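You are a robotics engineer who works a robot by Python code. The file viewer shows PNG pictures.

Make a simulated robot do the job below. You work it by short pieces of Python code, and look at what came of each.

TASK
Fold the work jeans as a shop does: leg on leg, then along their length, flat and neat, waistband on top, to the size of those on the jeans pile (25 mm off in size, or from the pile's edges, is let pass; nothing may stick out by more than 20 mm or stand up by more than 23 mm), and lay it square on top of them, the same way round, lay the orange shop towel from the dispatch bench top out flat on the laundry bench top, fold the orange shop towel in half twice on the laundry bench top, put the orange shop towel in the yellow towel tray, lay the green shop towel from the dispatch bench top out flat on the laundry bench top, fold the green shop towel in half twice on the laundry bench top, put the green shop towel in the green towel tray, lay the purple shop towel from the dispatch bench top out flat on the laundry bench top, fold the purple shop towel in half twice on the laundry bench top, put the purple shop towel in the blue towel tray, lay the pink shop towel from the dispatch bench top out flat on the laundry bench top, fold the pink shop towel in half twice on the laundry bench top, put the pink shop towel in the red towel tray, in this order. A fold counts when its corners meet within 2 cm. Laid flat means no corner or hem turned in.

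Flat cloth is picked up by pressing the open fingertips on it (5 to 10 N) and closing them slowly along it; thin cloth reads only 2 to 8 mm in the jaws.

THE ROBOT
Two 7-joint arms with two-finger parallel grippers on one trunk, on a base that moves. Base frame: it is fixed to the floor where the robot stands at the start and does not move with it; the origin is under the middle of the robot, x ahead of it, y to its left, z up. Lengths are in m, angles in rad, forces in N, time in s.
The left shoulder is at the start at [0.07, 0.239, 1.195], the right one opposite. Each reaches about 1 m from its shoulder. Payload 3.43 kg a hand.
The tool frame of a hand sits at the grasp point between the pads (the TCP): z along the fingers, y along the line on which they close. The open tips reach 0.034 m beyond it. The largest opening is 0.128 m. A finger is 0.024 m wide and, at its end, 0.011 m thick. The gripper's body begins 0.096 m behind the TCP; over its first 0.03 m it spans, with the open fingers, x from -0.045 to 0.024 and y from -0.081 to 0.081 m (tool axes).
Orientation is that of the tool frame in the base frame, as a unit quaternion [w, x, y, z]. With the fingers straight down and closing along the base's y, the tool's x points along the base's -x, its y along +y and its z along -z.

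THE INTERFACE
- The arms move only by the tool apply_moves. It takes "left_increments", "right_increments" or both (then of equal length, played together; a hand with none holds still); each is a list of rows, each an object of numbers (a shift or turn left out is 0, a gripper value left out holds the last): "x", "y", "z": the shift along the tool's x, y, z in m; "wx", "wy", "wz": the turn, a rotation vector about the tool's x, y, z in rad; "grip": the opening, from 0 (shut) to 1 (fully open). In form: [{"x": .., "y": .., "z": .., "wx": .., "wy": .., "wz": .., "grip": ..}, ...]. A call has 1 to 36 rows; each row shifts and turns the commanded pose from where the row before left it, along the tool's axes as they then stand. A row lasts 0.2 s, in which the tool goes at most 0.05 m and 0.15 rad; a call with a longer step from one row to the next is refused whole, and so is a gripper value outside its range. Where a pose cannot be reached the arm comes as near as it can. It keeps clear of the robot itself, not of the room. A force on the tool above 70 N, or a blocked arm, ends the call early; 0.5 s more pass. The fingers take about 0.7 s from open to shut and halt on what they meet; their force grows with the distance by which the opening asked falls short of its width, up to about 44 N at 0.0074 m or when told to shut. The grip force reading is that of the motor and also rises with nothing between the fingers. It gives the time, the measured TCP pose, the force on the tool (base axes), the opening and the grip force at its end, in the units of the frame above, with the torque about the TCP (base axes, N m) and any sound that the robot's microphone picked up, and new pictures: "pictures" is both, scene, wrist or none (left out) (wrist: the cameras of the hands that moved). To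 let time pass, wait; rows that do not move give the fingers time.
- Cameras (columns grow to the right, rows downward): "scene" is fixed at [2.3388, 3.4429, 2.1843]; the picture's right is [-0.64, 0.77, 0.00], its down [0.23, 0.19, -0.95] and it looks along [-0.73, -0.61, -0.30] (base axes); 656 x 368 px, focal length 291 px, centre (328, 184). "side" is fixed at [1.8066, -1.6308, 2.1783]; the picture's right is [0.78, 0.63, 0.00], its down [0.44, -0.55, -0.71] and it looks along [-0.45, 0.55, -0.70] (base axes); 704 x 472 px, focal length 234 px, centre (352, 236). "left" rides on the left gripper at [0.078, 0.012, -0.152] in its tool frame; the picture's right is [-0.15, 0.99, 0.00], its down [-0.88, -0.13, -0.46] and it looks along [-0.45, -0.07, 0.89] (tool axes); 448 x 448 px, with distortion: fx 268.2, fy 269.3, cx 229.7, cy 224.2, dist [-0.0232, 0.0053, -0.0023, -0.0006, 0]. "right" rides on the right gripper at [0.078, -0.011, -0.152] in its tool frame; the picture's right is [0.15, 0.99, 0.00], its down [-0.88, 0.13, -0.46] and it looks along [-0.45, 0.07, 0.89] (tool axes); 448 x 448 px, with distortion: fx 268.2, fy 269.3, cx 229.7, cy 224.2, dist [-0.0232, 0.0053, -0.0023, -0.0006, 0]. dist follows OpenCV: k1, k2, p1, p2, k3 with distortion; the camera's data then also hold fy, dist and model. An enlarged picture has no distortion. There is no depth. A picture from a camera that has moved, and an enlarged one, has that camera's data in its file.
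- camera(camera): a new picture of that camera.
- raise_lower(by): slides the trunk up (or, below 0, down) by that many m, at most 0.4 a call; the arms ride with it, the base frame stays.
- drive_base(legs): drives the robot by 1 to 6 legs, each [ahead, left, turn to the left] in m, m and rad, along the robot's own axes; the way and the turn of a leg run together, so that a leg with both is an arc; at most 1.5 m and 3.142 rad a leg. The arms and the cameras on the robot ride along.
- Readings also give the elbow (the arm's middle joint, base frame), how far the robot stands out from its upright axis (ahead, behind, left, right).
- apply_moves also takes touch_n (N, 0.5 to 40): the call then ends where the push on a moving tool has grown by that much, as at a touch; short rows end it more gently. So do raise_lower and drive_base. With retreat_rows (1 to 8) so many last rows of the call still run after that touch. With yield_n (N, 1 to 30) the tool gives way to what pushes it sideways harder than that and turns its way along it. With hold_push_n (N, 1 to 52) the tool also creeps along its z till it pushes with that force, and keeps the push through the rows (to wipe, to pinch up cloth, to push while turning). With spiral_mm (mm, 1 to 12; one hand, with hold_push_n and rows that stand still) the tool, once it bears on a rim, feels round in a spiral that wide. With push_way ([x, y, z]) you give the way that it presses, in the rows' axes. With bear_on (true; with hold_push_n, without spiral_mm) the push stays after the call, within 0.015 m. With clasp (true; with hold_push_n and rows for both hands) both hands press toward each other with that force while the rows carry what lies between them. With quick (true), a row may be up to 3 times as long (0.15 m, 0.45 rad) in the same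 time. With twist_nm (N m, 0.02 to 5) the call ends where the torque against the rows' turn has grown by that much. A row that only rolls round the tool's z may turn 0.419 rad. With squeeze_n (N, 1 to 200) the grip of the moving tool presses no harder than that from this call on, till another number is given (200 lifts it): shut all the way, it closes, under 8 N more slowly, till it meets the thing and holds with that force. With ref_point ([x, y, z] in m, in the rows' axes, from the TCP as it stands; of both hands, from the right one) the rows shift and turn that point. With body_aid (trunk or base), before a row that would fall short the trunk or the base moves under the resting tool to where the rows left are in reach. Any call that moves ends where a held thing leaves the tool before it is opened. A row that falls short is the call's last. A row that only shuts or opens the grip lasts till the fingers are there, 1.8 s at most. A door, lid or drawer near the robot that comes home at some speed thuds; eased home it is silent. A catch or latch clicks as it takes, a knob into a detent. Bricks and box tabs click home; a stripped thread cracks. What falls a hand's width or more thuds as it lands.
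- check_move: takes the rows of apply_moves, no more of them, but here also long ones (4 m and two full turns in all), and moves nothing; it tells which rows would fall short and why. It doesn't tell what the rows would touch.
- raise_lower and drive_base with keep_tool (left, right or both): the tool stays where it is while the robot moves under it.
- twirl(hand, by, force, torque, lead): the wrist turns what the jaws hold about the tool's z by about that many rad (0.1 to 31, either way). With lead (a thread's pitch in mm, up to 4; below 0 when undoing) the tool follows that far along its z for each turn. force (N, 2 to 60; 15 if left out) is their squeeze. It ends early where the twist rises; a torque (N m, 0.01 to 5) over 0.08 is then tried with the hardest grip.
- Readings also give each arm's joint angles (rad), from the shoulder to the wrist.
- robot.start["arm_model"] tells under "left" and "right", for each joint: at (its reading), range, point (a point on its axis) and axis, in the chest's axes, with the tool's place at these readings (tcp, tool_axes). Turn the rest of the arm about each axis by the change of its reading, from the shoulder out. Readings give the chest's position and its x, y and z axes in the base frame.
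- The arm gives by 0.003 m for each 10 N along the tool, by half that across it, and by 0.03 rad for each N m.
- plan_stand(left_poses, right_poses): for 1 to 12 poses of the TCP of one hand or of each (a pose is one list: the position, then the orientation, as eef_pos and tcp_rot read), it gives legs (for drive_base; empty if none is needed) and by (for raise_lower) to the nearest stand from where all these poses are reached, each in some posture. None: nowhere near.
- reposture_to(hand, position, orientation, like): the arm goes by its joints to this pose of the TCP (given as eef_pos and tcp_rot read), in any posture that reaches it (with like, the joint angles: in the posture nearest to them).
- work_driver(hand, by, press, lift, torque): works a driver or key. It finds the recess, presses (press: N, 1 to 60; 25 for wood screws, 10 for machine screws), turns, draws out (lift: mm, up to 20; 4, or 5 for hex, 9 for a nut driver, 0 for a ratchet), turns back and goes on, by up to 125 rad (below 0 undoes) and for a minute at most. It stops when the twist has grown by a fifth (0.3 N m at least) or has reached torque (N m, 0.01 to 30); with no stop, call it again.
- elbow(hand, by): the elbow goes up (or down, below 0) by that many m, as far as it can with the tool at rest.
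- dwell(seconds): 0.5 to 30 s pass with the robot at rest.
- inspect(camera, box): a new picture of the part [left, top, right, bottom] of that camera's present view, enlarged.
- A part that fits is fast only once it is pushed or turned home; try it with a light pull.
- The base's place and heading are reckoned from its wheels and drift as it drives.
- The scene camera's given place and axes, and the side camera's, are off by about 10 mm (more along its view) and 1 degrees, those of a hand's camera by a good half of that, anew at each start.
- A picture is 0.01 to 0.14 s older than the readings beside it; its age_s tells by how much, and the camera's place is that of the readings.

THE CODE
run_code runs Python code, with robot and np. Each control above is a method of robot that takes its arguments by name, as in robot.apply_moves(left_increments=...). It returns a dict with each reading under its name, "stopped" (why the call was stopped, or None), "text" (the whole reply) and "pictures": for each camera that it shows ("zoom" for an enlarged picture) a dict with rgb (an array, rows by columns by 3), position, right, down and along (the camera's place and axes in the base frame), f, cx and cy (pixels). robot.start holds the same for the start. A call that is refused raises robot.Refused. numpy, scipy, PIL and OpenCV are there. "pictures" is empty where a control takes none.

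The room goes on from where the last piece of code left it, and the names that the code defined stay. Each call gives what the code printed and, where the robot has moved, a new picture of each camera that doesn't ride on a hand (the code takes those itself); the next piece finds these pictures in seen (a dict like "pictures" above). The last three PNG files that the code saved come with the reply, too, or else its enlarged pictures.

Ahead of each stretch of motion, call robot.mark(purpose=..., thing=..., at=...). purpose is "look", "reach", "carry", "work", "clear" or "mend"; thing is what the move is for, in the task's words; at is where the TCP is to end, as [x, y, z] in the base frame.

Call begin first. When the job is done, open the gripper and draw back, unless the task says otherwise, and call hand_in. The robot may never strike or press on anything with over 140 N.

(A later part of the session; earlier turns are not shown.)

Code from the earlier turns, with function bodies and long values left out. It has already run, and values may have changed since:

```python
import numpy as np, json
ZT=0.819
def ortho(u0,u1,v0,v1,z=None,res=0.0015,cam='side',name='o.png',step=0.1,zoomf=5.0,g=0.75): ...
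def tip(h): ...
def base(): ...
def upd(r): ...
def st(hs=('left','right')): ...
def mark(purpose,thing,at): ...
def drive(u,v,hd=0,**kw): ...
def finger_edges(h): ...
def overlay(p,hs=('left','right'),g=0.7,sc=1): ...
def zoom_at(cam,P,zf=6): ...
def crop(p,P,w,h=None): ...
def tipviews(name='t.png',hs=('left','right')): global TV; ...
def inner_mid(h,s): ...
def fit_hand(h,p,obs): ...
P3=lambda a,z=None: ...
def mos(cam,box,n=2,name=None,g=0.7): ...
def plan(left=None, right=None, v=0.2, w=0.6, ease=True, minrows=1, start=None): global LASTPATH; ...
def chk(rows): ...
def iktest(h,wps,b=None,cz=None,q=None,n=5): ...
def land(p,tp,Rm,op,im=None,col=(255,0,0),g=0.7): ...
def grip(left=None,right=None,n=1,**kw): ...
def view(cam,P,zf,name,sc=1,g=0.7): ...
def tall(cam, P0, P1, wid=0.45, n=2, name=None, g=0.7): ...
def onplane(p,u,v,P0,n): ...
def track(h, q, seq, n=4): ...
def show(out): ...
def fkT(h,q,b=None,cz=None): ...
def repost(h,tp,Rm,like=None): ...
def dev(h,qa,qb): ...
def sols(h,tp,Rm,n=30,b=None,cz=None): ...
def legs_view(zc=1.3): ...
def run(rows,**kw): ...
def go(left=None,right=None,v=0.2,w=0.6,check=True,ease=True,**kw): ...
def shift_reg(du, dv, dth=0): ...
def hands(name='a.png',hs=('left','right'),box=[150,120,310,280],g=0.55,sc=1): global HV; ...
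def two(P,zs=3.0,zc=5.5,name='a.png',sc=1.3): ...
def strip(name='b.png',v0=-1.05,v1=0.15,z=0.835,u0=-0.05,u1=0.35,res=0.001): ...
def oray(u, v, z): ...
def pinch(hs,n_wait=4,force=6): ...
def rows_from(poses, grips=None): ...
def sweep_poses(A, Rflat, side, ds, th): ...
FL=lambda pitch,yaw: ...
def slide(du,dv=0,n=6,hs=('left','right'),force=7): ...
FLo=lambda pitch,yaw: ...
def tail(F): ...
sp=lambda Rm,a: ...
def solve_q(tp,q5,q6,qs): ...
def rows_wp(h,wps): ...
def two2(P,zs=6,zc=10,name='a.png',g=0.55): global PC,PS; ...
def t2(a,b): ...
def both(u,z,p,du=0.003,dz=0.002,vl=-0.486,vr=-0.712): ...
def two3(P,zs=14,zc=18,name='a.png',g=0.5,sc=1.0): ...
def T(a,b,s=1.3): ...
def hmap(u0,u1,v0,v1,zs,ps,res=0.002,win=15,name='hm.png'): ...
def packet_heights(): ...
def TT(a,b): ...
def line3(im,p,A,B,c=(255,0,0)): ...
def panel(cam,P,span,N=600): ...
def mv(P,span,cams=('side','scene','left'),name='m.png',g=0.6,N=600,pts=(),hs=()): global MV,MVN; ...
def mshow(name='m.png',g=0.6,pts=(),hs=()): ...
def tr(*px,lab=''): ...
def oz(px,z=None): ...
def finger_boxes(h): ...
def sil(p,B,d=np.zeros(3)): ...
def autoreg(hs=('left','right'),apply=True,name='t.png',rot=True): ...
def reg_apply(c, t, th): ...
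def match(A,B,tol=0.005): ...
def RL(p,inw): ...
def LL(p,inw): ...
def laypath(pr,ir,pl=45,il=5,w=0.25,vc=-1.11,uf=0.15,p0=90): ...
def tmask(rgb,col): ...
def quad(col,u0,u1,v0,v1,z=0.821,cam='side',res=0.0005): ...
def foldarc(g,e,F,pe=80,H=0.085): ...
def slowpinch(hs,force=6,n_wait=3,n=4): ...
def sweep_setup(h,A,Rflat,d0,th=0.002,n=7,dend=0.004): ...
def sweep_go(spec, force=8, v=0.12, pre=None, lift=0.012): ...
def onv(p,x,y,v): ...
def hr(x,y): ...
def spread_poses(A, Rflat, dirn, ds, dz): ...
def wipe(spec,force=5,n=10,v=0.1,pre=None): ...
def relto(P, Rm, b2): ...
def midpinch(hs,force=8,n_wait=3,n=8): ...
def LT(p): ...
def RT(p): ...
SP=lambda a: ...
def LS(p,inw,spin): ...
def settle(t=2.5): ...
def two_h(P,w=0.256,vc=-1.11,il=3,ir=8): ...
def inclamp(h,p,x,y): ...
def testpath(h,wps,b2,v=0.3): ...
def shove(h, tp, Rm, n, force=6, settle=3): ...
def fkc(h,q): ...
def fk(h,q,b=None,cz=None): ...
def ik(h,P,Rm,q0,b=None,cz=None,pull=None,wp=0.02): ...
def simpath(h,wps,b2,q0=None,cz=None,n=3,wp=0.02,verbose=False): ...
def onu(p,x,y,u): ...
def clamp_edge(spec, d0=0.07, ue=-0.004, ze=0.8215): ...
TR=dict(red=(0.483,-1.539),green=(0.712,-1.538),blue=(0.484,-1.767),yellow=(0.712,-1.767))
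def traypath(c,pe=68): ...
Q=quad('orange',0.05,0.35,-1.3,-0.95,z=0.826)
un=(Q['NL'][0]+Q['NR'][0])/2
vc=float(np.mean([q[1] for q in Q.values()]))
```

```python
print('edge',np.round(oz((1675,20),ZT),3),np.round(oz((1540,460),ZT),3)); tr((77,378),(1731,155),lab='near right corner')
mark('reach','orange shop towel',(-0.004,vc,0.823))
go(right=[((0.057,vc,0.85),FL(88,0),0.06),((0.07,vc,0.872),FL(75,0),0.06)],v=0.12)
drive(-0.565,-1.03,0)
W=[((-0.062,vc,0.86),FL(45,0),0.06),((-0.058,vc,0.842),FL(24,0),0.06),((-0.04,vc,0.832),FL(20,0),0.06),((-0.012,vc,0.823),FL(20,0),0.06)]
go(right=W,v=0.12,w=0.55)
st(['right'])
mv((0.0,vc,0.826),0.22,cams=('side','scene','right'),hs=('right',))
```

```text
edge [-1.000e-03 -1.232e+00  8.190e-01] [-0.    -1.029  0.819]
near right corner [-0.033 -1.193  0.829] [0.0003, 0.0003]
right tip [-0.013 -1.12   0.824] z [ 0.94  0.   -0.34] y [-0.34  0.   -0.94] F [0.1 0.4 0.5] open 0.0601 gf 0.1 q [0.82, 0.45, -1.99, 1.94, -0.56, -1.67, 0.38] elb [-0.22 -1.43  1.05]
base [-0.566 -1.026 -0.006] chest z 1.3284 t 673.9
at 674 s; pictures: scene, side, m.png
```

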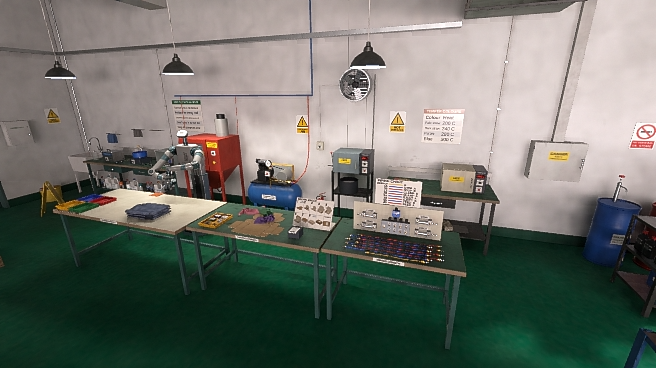

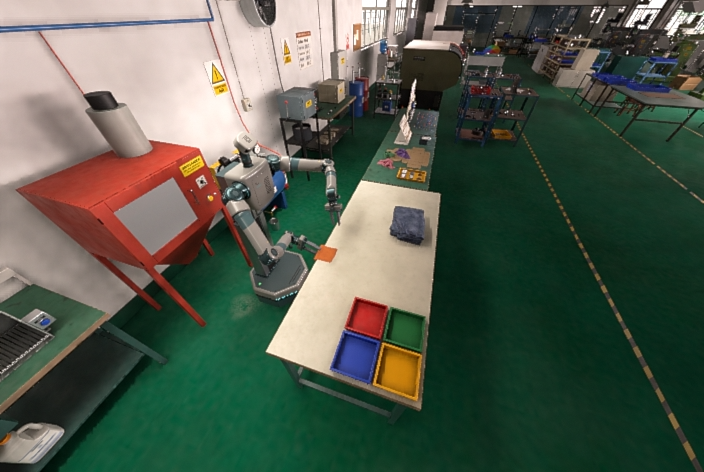

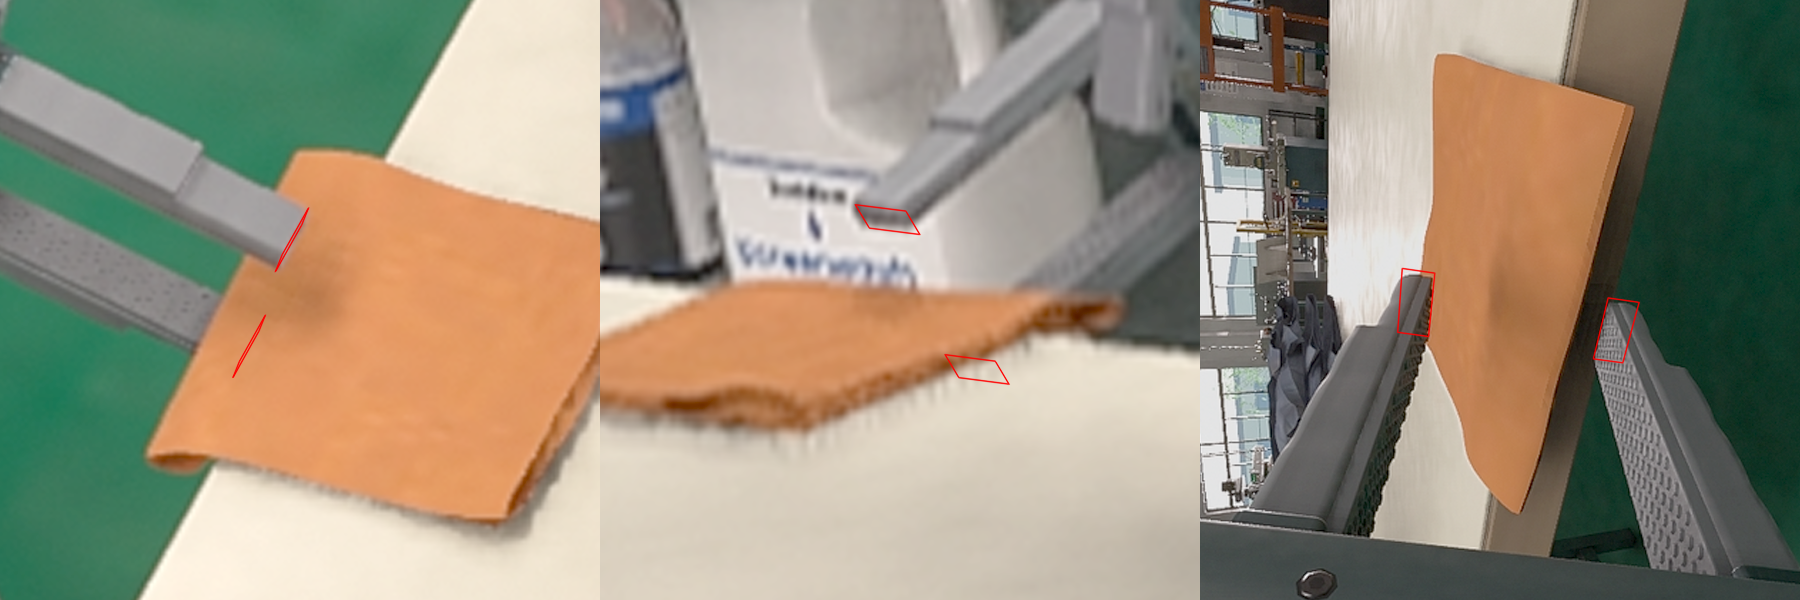

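```python
go(right=[((-0.007,vc,0.823),FL(20,0),0.04),((-0.007,vc,0.8235),FL(20,0),0.0)],v=0.05)
run({'right':[dict(),dict()]}); st(['right'])
mark('carry','orange shop towel',(0.662,-1.767,0.836))
go(right=[((-0.003,vc,0.85),FL(25,0),None),((0.03,vc,0.93),FL(40,0),None),((0.09,vc-0.04,1.03),FL(50,0),None)],v=0.15,w=0.5)
st(['right'])
mv((0.1,vc-0.04,0.98),0.26,cams=('side','scene','right'))
```

```text
right tip [-0.006 -1.119  0.825] z [ 0.94  0.   -0.34] y [-0.34  0.   -0.94] F [-0.3 -0.8  3.2] open 0.0049 gf 43.9 q [0.82, 0.45, -1.98, 1.93, -0.56, -1.66, 0.38] elb [-0.21 -1.43  1.05]
base [-0.566 -1.026 -0.006] chest z 1.3284 t 675.3
right tip [ 0.091 -1.163  1.026] z [ 0.64 -0.   -0.77] y [-0.77 -0.   -0.64] F [0.6 0.4 0. ] open 0.0049 gf 43.9 q [1.31, 0.64, -1.52, 2.14, 0.64, -1.54, -0.07] elb [-0.15 -1.5   1.24]
base [-0.566 -1.026 -0.006] chest z 1.3278 t 677.6
at 678 s; pictures: scene, side, m.png
```

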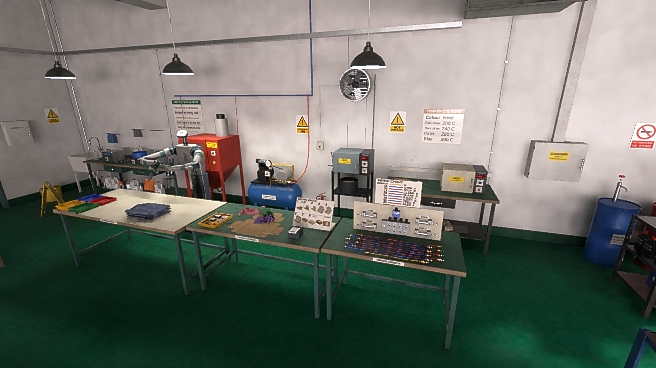

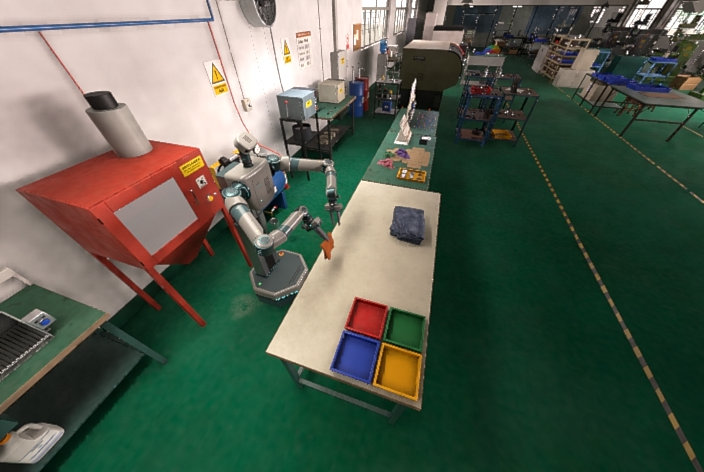

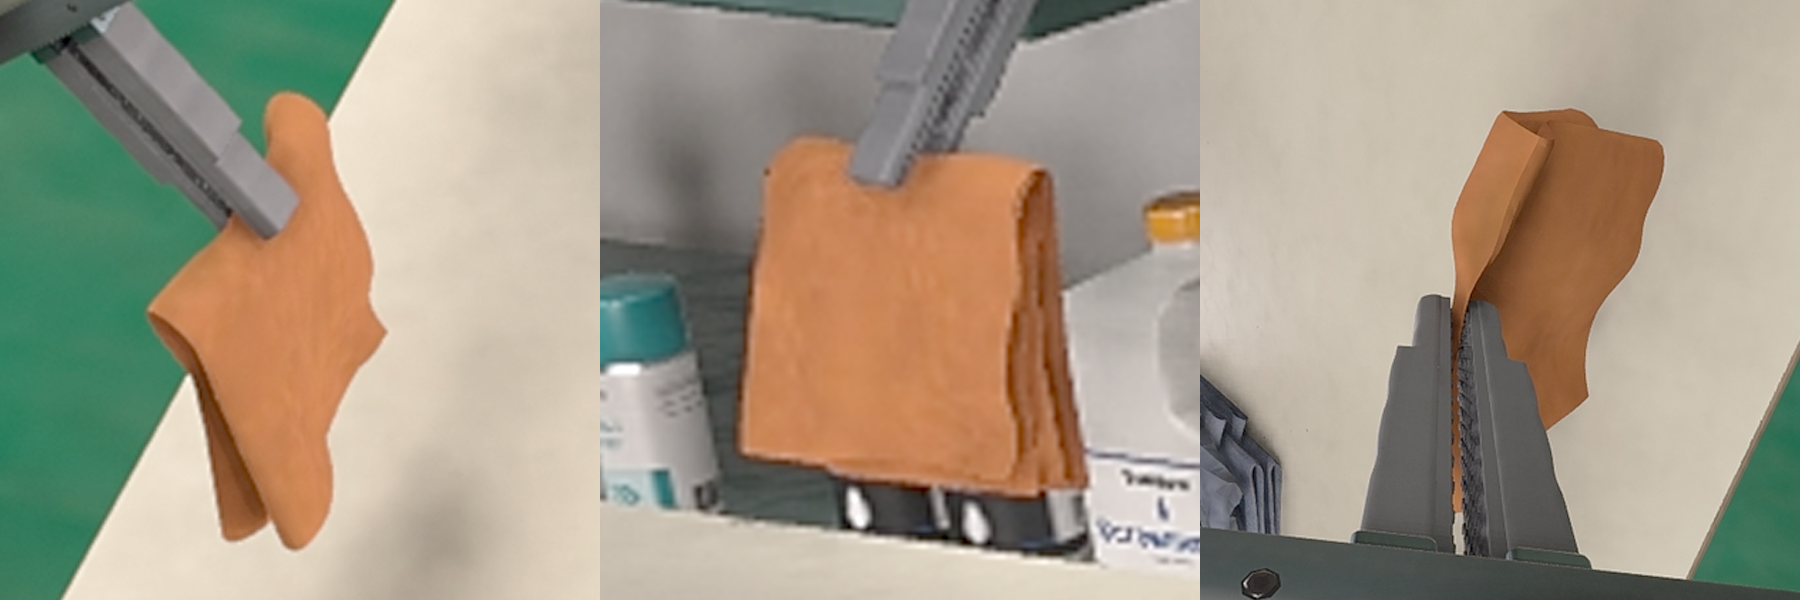

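```python
drive(-0.335,-1.55,40)
st()
tipviews()
try: print(autoreg(apply=False))
except Exception as e: print('autoreg',e)
```

```text
left tip [ 0.065 -1.063  0.938] z [ 0.24 -0.03 -0.97] y [0.78 0.6  0.17] F [ 0.2 -0.5  0.1] open 0.0403 gf 0.1 q [1.32, 0.66, -1.57, 1.85, 1.24, -1.26, -0.37] elb [-0.31 -0.91  1.24]
right tip [ 0.256 -1.248  1.026] z [ 0.51  0.39 -0.77] y [-0.6  -0.47 -0.64] F [-0.7  0.3 -0.2] open 0.0049 gf 44.0 q [1.31, 0.64, -1.52, 2.14, 0.64, -1.54, -0.07] elb [ 0.27 -1.66  1.24]
base [-0.345 -1.545  0.652] chest z 1.3287 t 681.7
left offset [-0.0223  0.0272] score -0.41
right offset [-0.0055  0.0053] score -0.04
{'left': array([-2.22777036e-02,  2.71729180e-02,  1.11022302e-16]), 'right': array([-0.00554823,  0.00532926,  0.        ])}
at 683 s; pictures: scene, side, t.png
```

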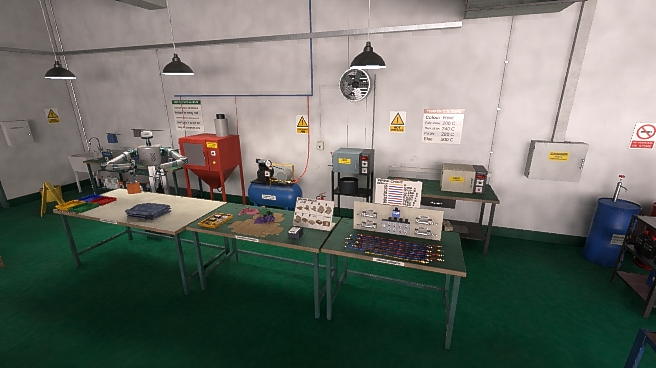

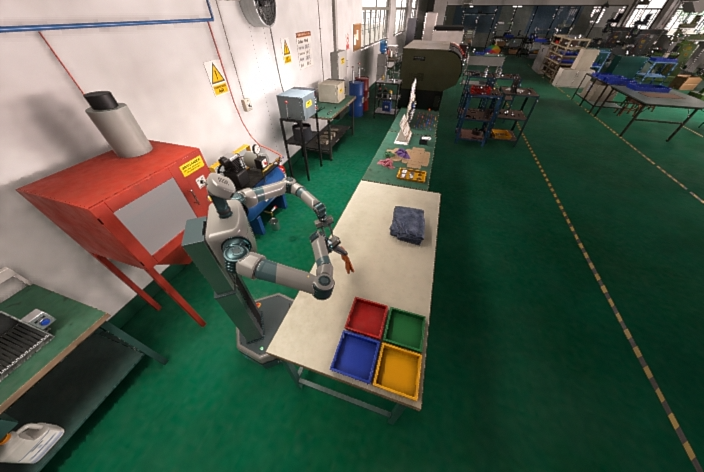

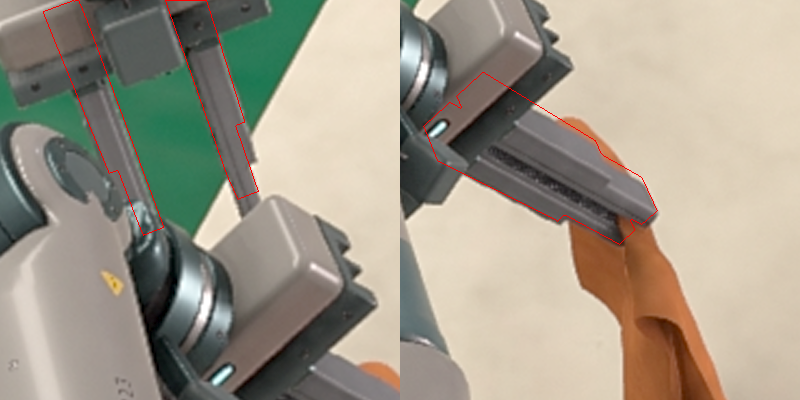

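```python
c=TR['yellow']
go(right=[((0.50,-1.58,1.04),FL(50,14),None),((0.66,c[1]+0.02,1.03),FL(50,1),None),((0.70,c[1],1.0),FL(50,0),None)],v=0.22,w=0.5)
st(['right'])
```

```text
right tip [ 0.697 -1.771  0.998] z [ 0.64 -0.01 -0.77] y [-0.77 -0.   -0.64] F [-0.1  0.8 -0.4] open 0.0049 gf 43.9 q [1.24, 1.26, -1.44, 1.14, 1.07, -0.79, -0.78] elb [ 0.22 -1.91  1.28]
base [-0.345 -1.545  0.652] chest z 1.3305 t 686.9
at 687 s; pictures: scene, side
```

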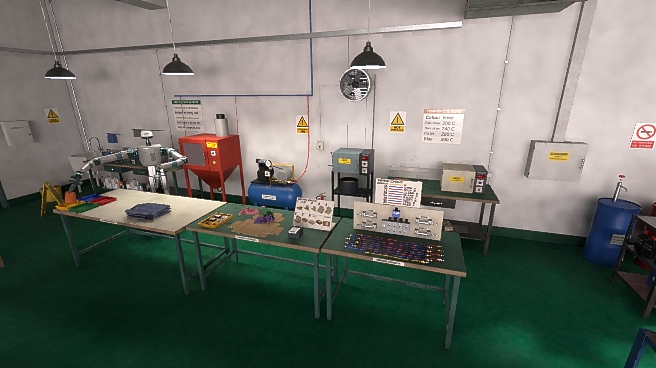

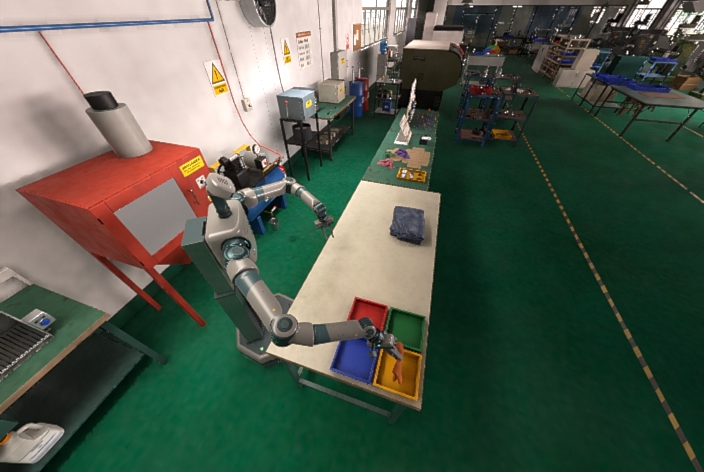

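```python
rim=[(c[0]+a*0.096,c[1]+b*0.096,0.858) for a,b in ((1,1),(1,-1),(-1,-1),(-1,1))]
mv((0.71,c[1],0.92),0.34,cams=('side','scene','right'),hs=('right',),pts=rim)
```

```text
at 689 s; pictures: m.png
```

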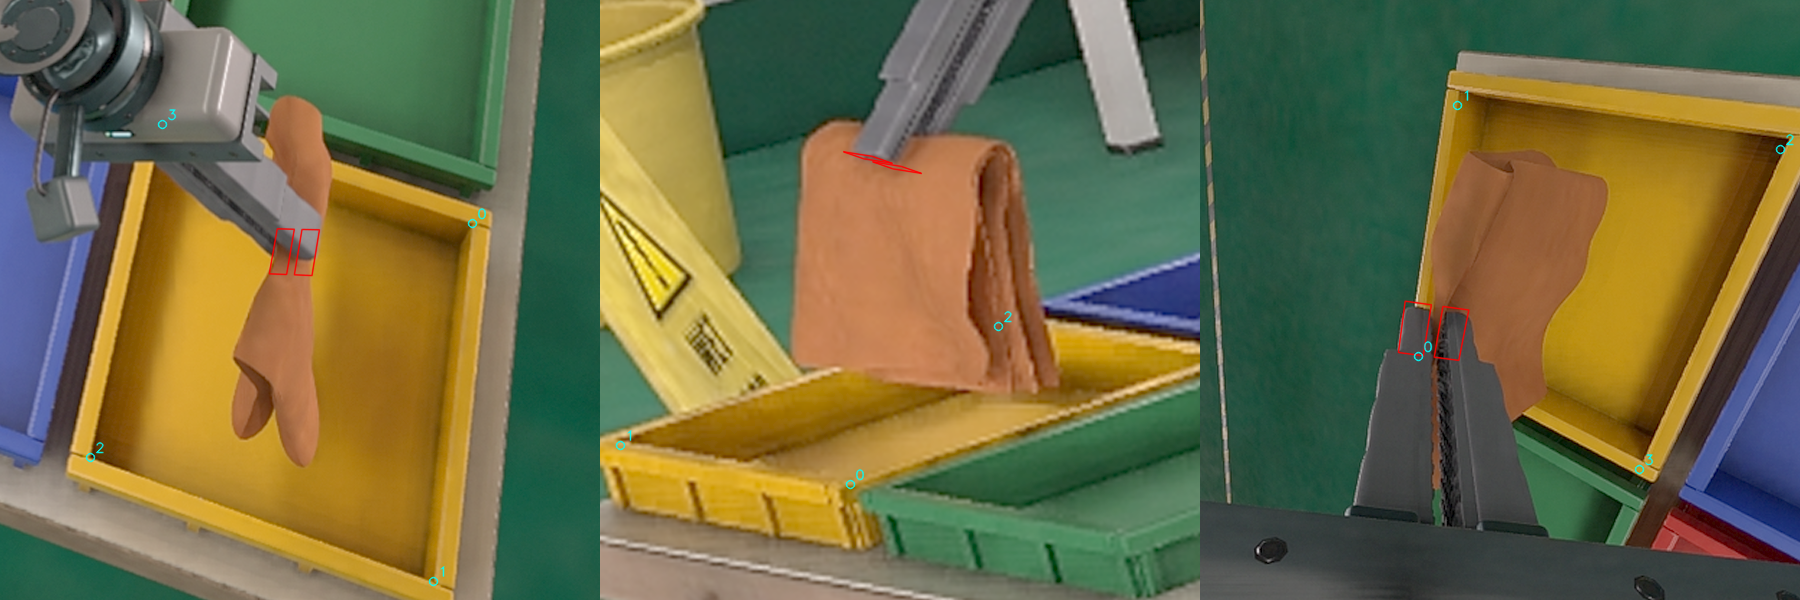

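```python
for p,r_ in (((1459,88),rim[1]),((1783,137),rim[2]),((1646,464),rim[3])): print(np.round(oz(p,0.858)-r_,4))
tr((303,466),(795,362),lab='outer R end'); tr((243,438),(1607,180),lab='inner R end'); tr((234,354),(1511,163),lab='top right corner')
print(np.round(oz((1545,400),0.88),3))
```

```text
[ 0.0007 -0.0102  0.    ]
[ 0.0013 -0.0054  0.    ]
[-0.0018 -0.0059  0.    ]
outer R end [ 0.73  -1.837  0.881] [0.0008, 0.0008]
inner R end [ 0.693 -1.833  0.865] [0.0044, 0.0044]
top right corner [ 0.672 -1.838  1.009] [0.005, 0.005]
[ 0.682 -1.699  0.88 ]
at 689 s; pictures: none, as the robot has not moved
```

```python
vt=-1.775
go(right=[((0.73,vt,0.968),FL(50,0),None),((0.775,vt,0.958),FL(48,0),None),((0.786,vt,0.951),FL(48,0),None),((0.768,vt,0.936),FL(48,0),None),((0.736,vt,0.905),FL(50,0),None)],v=0.08,w=0.5)
st(['right'])
mv((0.72,vt,0.86),0.28,cams=('side','scene','right'))
```

```text
Traceback (most recent call last):
  File "code255", line 3, in <module>
    go(right=[((0.73,vt,0.968),FL(50,0),None),((0.775,vt,0.958),FL(48,0),None),((0.786,vt,0.951),FL(48,0),None),((0.768,vt,0.936),FL(48,0),None),((0.736,vt,0.905),FL(50,0),None)],v=0.08,w=0.5)
    ~~^^^^^^^^^^^^^^^^^^^^^^^^^^^^^^^^^^^^^^^^^^^^^^^^^^^^^^^^^^^^^^^^^^^^^^^^^^^^^^^^^^^^^^^^^^^^^^^^^^^^^^^^^^^^^^^^^^^^^^^^^^^^^^^^^^^^^^^^^^^^^^^^^^^^^^^^^^^^^^^^^^^^^^^^^^^^^^^^^^^^^^^^^^
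  File "code55", line 26, in go
    if not c.startswith('every'): raise RuntimeError(c)
                                  ^^^^^^^^^^^^^^^^^^^^^
RuntimeError: right hand would fall short: row 7 (row 7: the arm is stretched; short by 0.009 m and 0.0 rad; another posture of the arm reaches the last pose; with body_aid the robot looks for a place from which the rows are in reach)
at 689 s; pictures: scene, side
```

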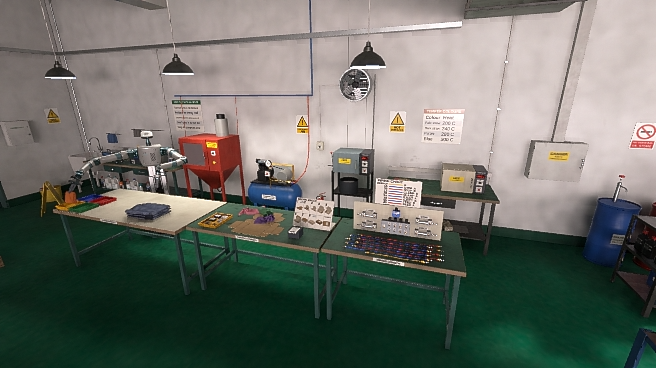

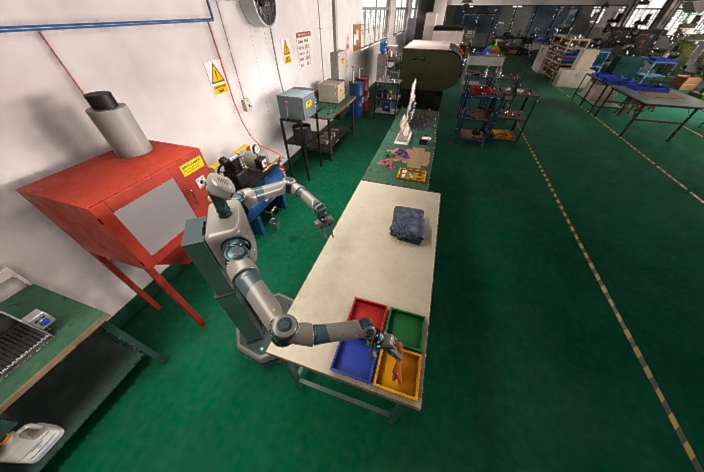

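```python
W1=[((0.73,vt,0.968),FL(45,0),None),((0.768,vt,0.957),FL(40,0),None),((0.777,vt,0.948),FL(39,0),None),((0.762,vt,0.932),FL(41,0),None),((0.734,vt,0.903),FL(45,0),None)]
W2=[((0.70,vt,0.87),FL(52,0),None),((0.676,vt,0.848),FL(60,0),None),((0.664,vt,0.838),FL(66,0),None)]
print(chk(plan(right=W1+W2,v=0.1))['text'][:200])
go(right=W1,v=0.08,w=0.5)
st(['right'])
mv((0.72,vt,0.86),0.28,cams=('side','scene','right'))
```

```text
every row is in reach
right tip [ 0.734 -1.772  0.905] z [ 0.7   0.01 -0.71] y [-0.71  0.   -0.7 ] F [-0.1  0.3 -0.3] open 0.0049 gf 43.9 q [1.07, 1.09, -1.42, 0.83, 1.08, -0.51, -0.83] elb [ 0.24 -1.86  1.22]
base [-0.345 -1.545  0.652] chest z 1.3233 t 692.4
at 692 s; pictures: scene, side, m.png
```

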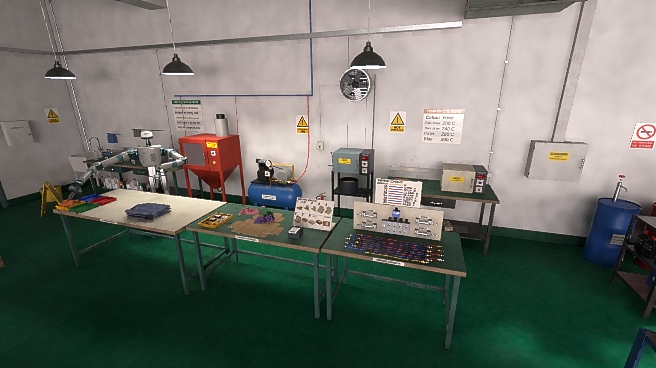

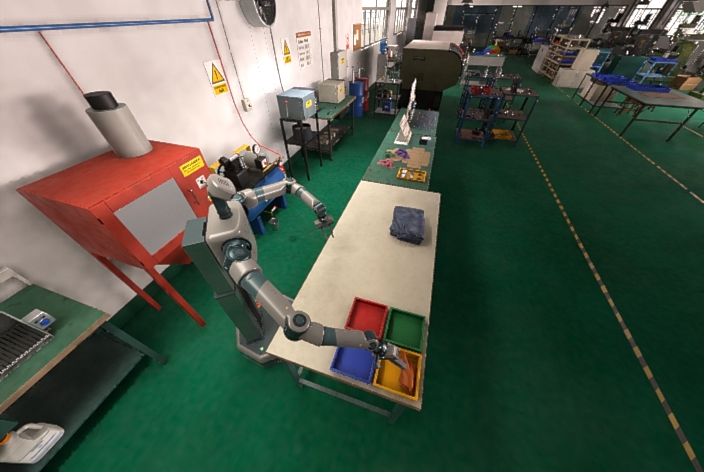

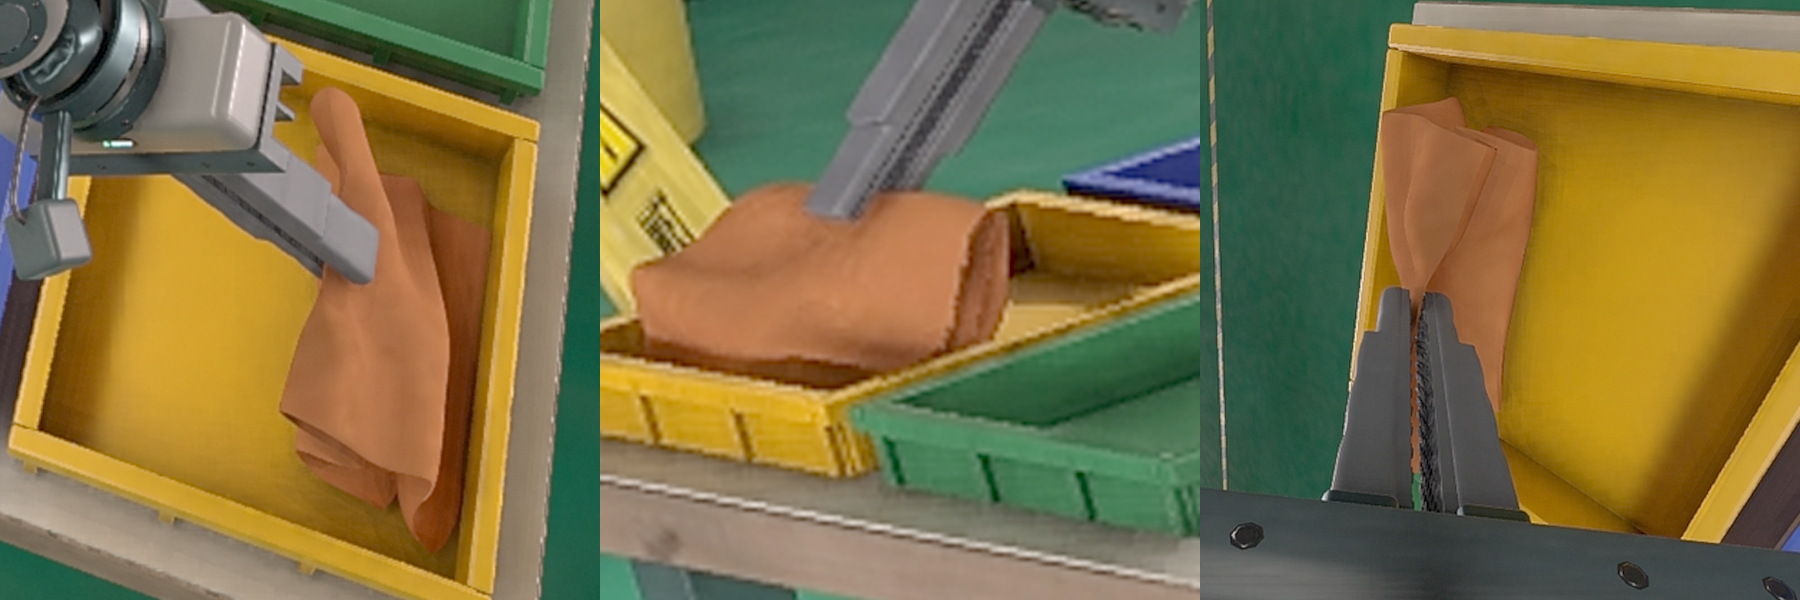

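```python
mv((0.765,-1.82,0.855),0.13,cams=('side','right'),N=900)
mv((0.765,-1.72,0.855),0.13,cams=('side','scene','right'),name='a.png')
```

```text
at 692 s; pictures: m.png, a.png
```

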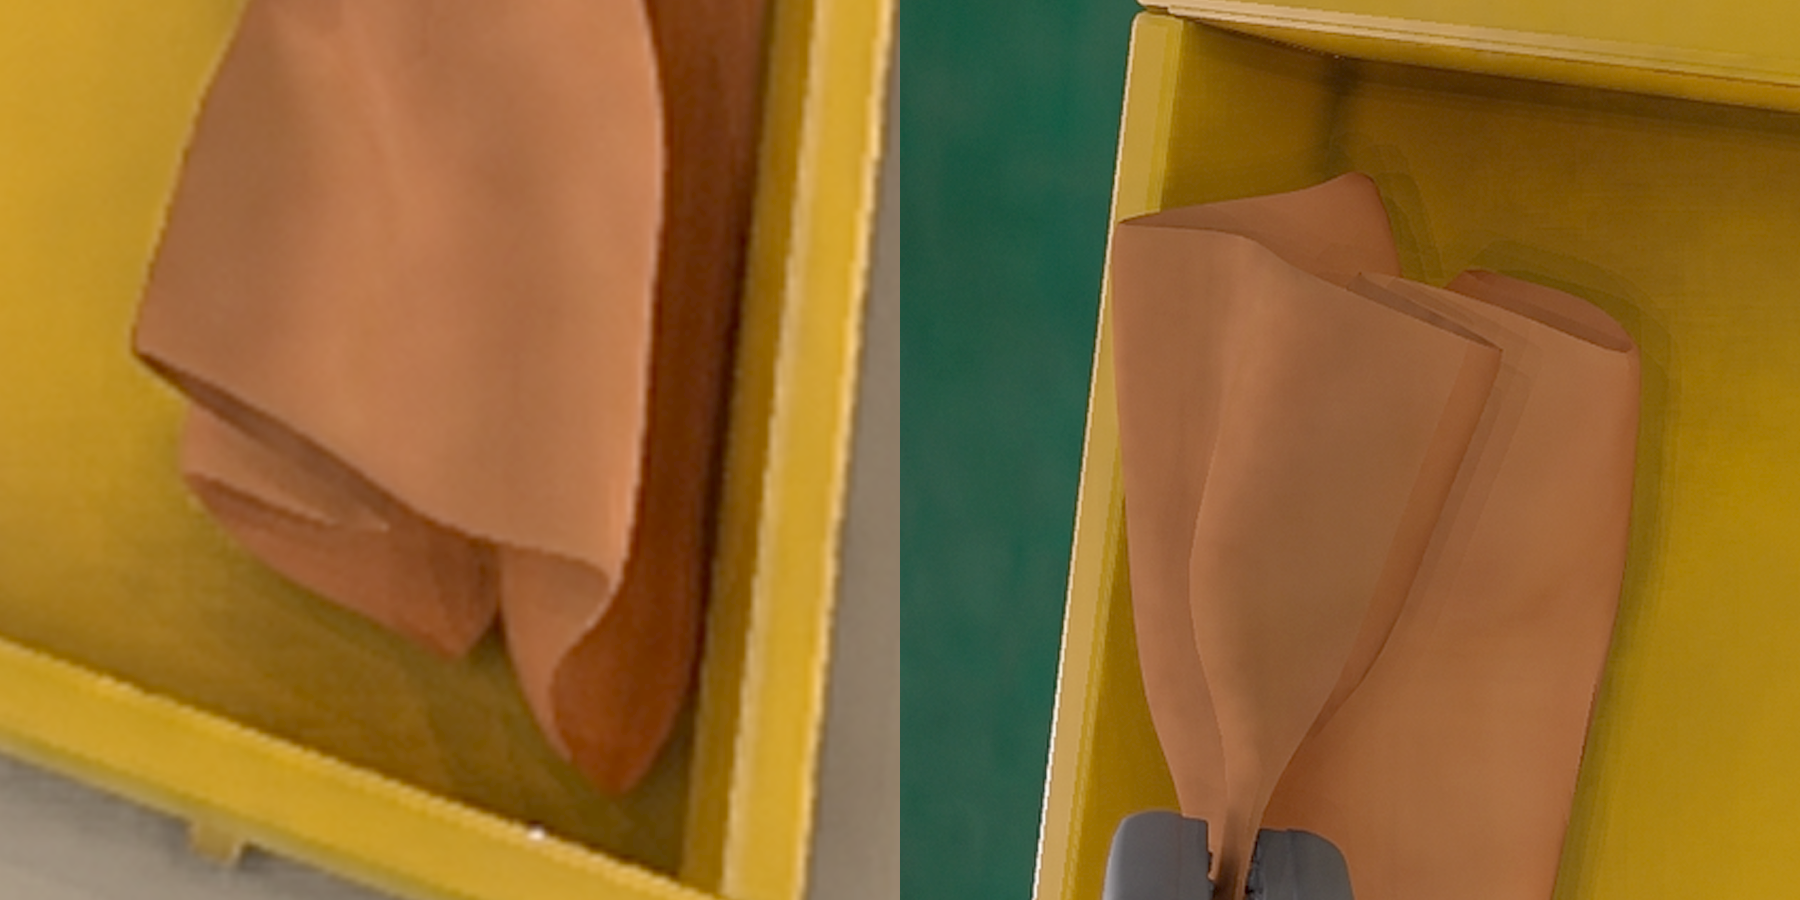

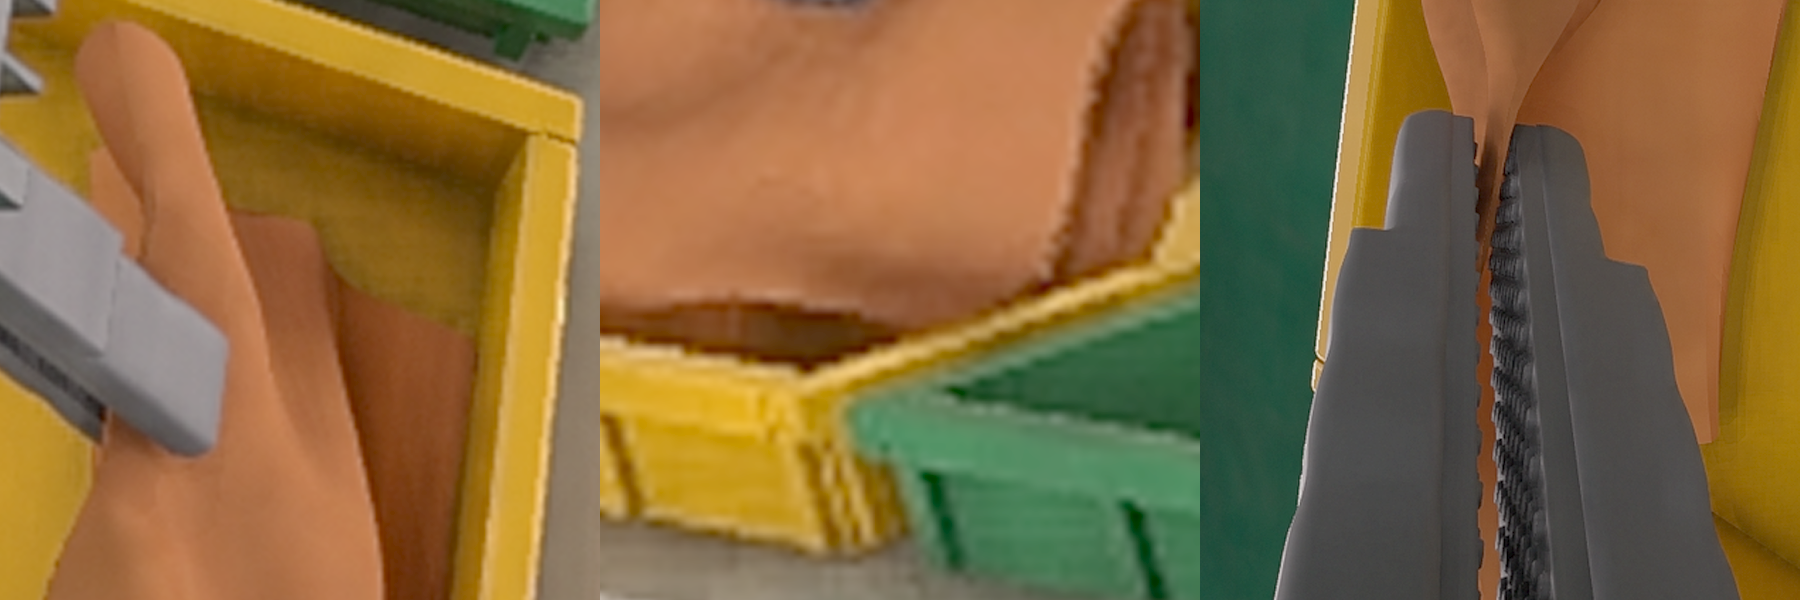

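```python
tr((92,152),(1715,440),lab='inner left point')
print(np.round(oz((474,340),0.828),3),np.round(oz((310,222),0.85),3))
mv((0.735,-1.705,0.84),0.08,cams=('side','scene','right'),name='a.png',g=0.5)
```

```text
inner left point [ 0.721 -1.694  0.824] [0.0023, 0.0023]
[ 0.806 -1.707  0.828] [ 0.766 -1.702  0.85 ]
at 692 s; pictures: a.png
```

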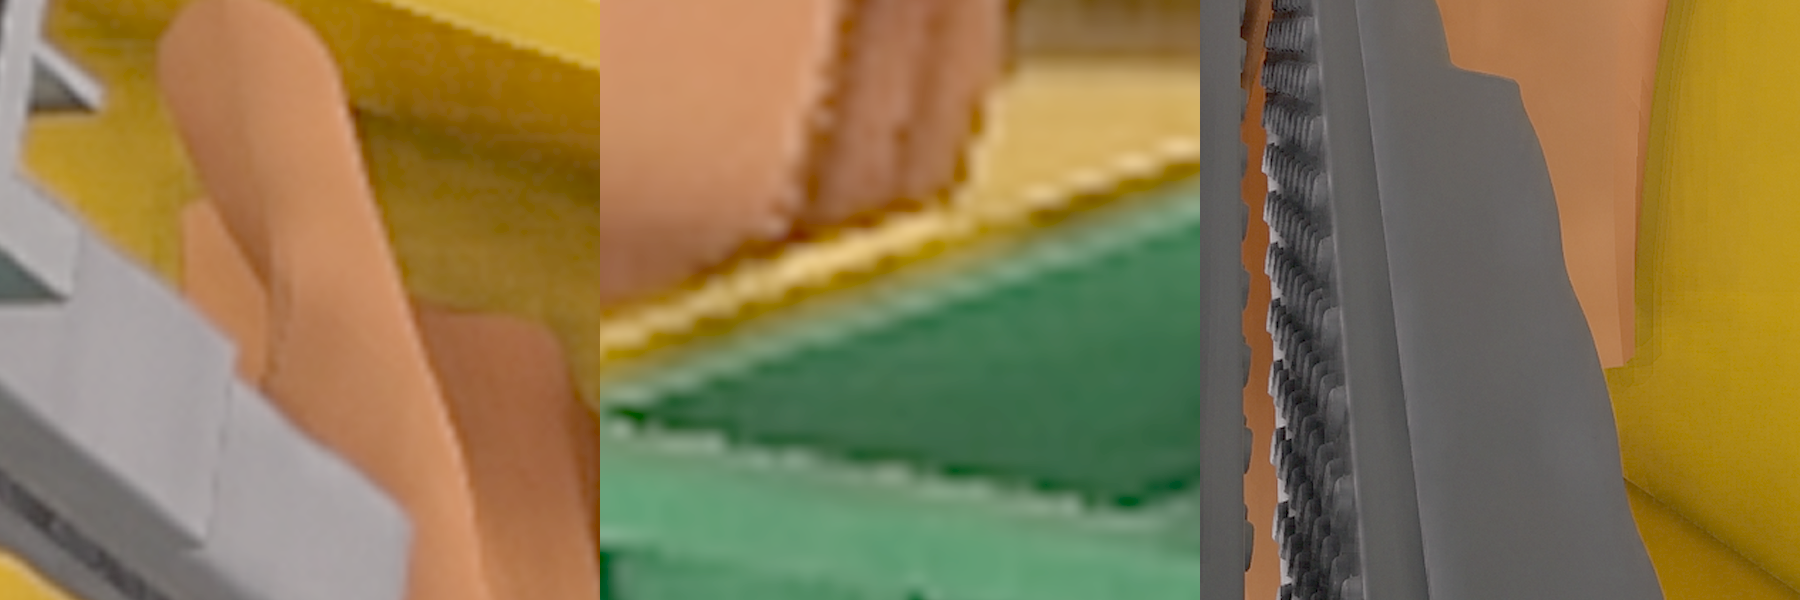

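```python
go(right=[((0.70,vt,0.892),FL(50,0),None),((0.672,vt,0.872),FL(57,0),None),((0.657,vt,0.85),FL(64,0),None)],v=0.07,w=0.5)
st(['right'])
mv((0.71,vt,0.85),0.26,cams=('side','scene','right'))
```

```text
right tip [ 0.657 -1.775  0.849] z [ 0.44  0.   -0.9 ] y [-0.9   0.   -0.44] F [-0.8 -0.2 -0.1] open 0.0048 gf 43.9 q [1.07, 1.11, -1.45, 0.86, 1.38, -0.76, -1.04] elb [ 0.23 -1.86  1.22]
base [-0.345 -1.545  0.652] chest z 1.3216 t 694.5
at 694 s; pictures: scene, side, m.png
```

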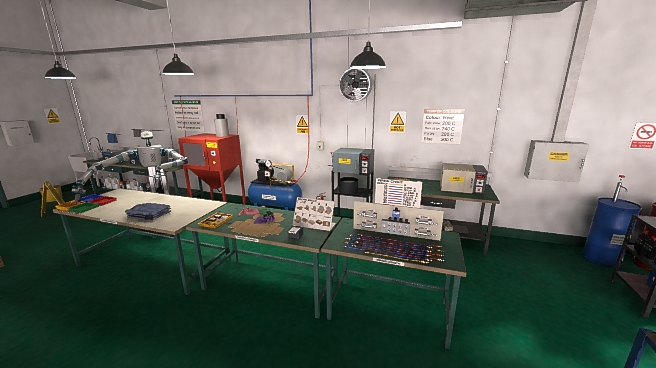

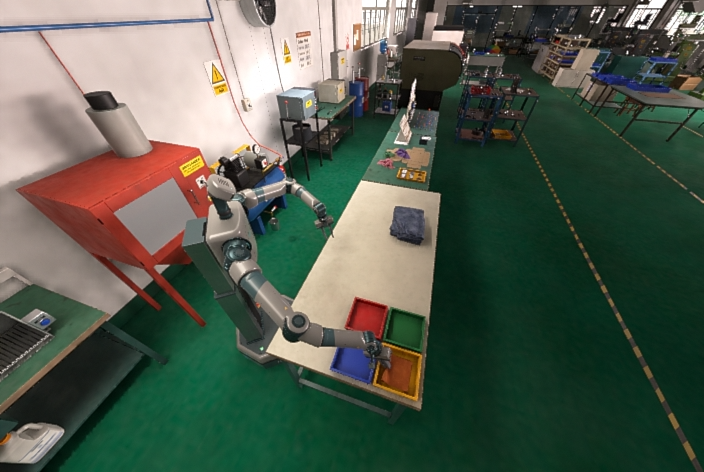

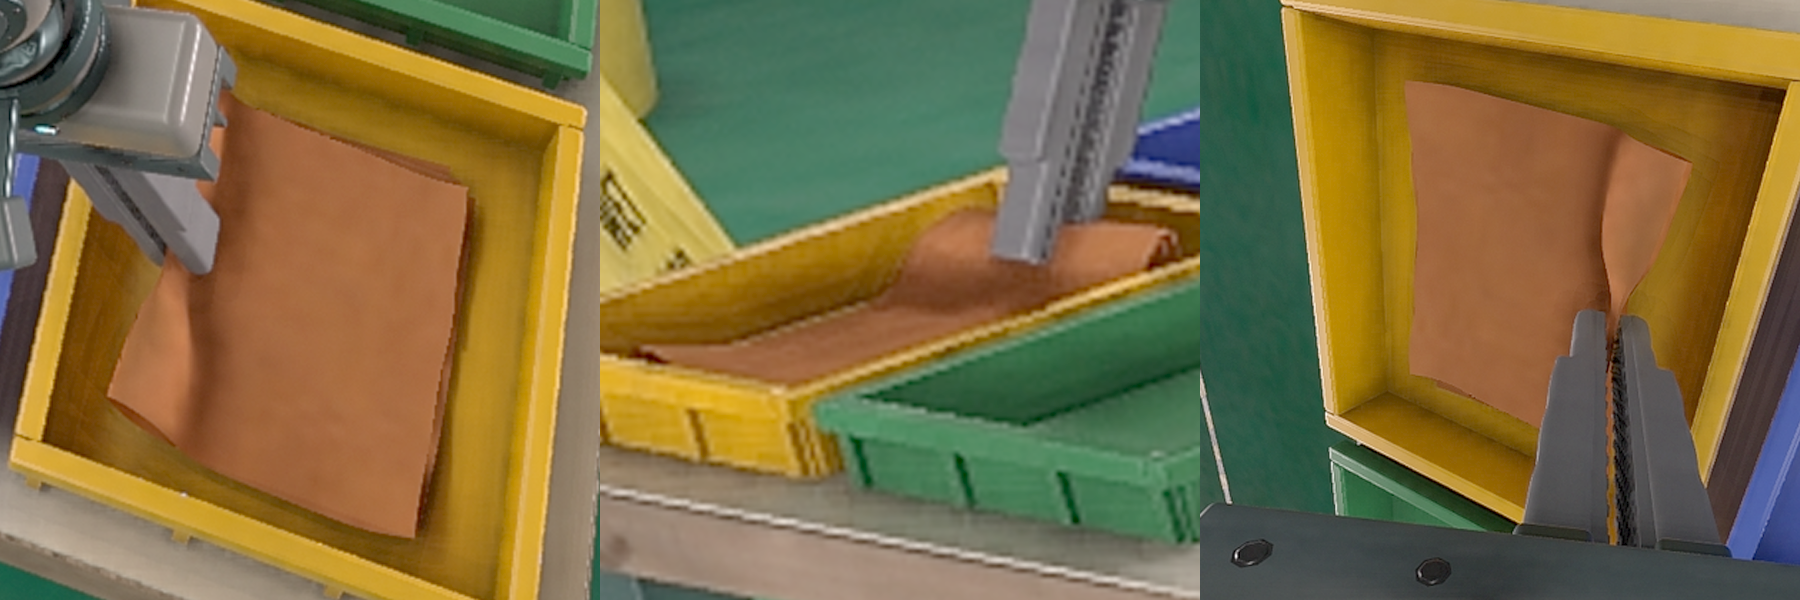

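```python
tr((467,186),(1411,375),lab='top L'); tr((450,168),(1436,383),lab='bottom L'); tr((416,537),(1405,82),lab='top R'); tr((108,398),(1691,162),lab='crease R')
print(np.round(oz((476,198),0.828),3))
for p in ((1372,27),(1388,393)): print('floor corner',np.round(oz(p,0.824),3))
```

```text
top L [ 0.776 -1.704  0.836] [0.0029, 0.0029]
bottom L [ 0.769 -1.695  0.822] [0.0038, 0.0038]
top R [ 0.77  -1.849  0.844] [0.0034, 0.0034]
crease R [ 0.637 -1.843  0.862] [0.0027, 0.0027]
[ 0.78  -1.702  0.828]
floor corner [ 0.807 -1.872  0.824]
floor corner [ 0.807 -1.679  0.824]
at 694 s; pictures: none, as the robot has not moved
```

```python
go(right=[((0.667,vt+0.002,0.838),FL(62,0),None)],v=0.04)
mark('clear','orange shop towel',(0.61,vt,0.95))
go(right=[((0.666,vt+0.002,0.84),FL(62,0),0.016),((0.652,vt+0.002,0.862),FL(64,0),0.018),((0.635,vt+0.002,0.90),FL(66,0),0.02),((0.61,vt+0.01,0.95),FL(68,0),0.03)],v=0.07)
st(['right'])
mv((0.71,-1.767,0.84),0.26,cams=('side','scene','right'))
```

```text
right tip [ 0.609 -1.764  0.949] z [ 0.37 -0.   -0.93] y [-0.93  0.01 -0.37] F [-0.4  0.4 -0.3] open 0.0295 gf 0.1 q [1.23, 1.29, -1.45, 1.22, 1.31, -1.04, -0.88] elb [ 0.21 -1.92  1.28]
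base [-0.345 -1.545  0.652] chest z 1.3237 t 698.4
at 698 s; pictures: scene, side, m.png
```

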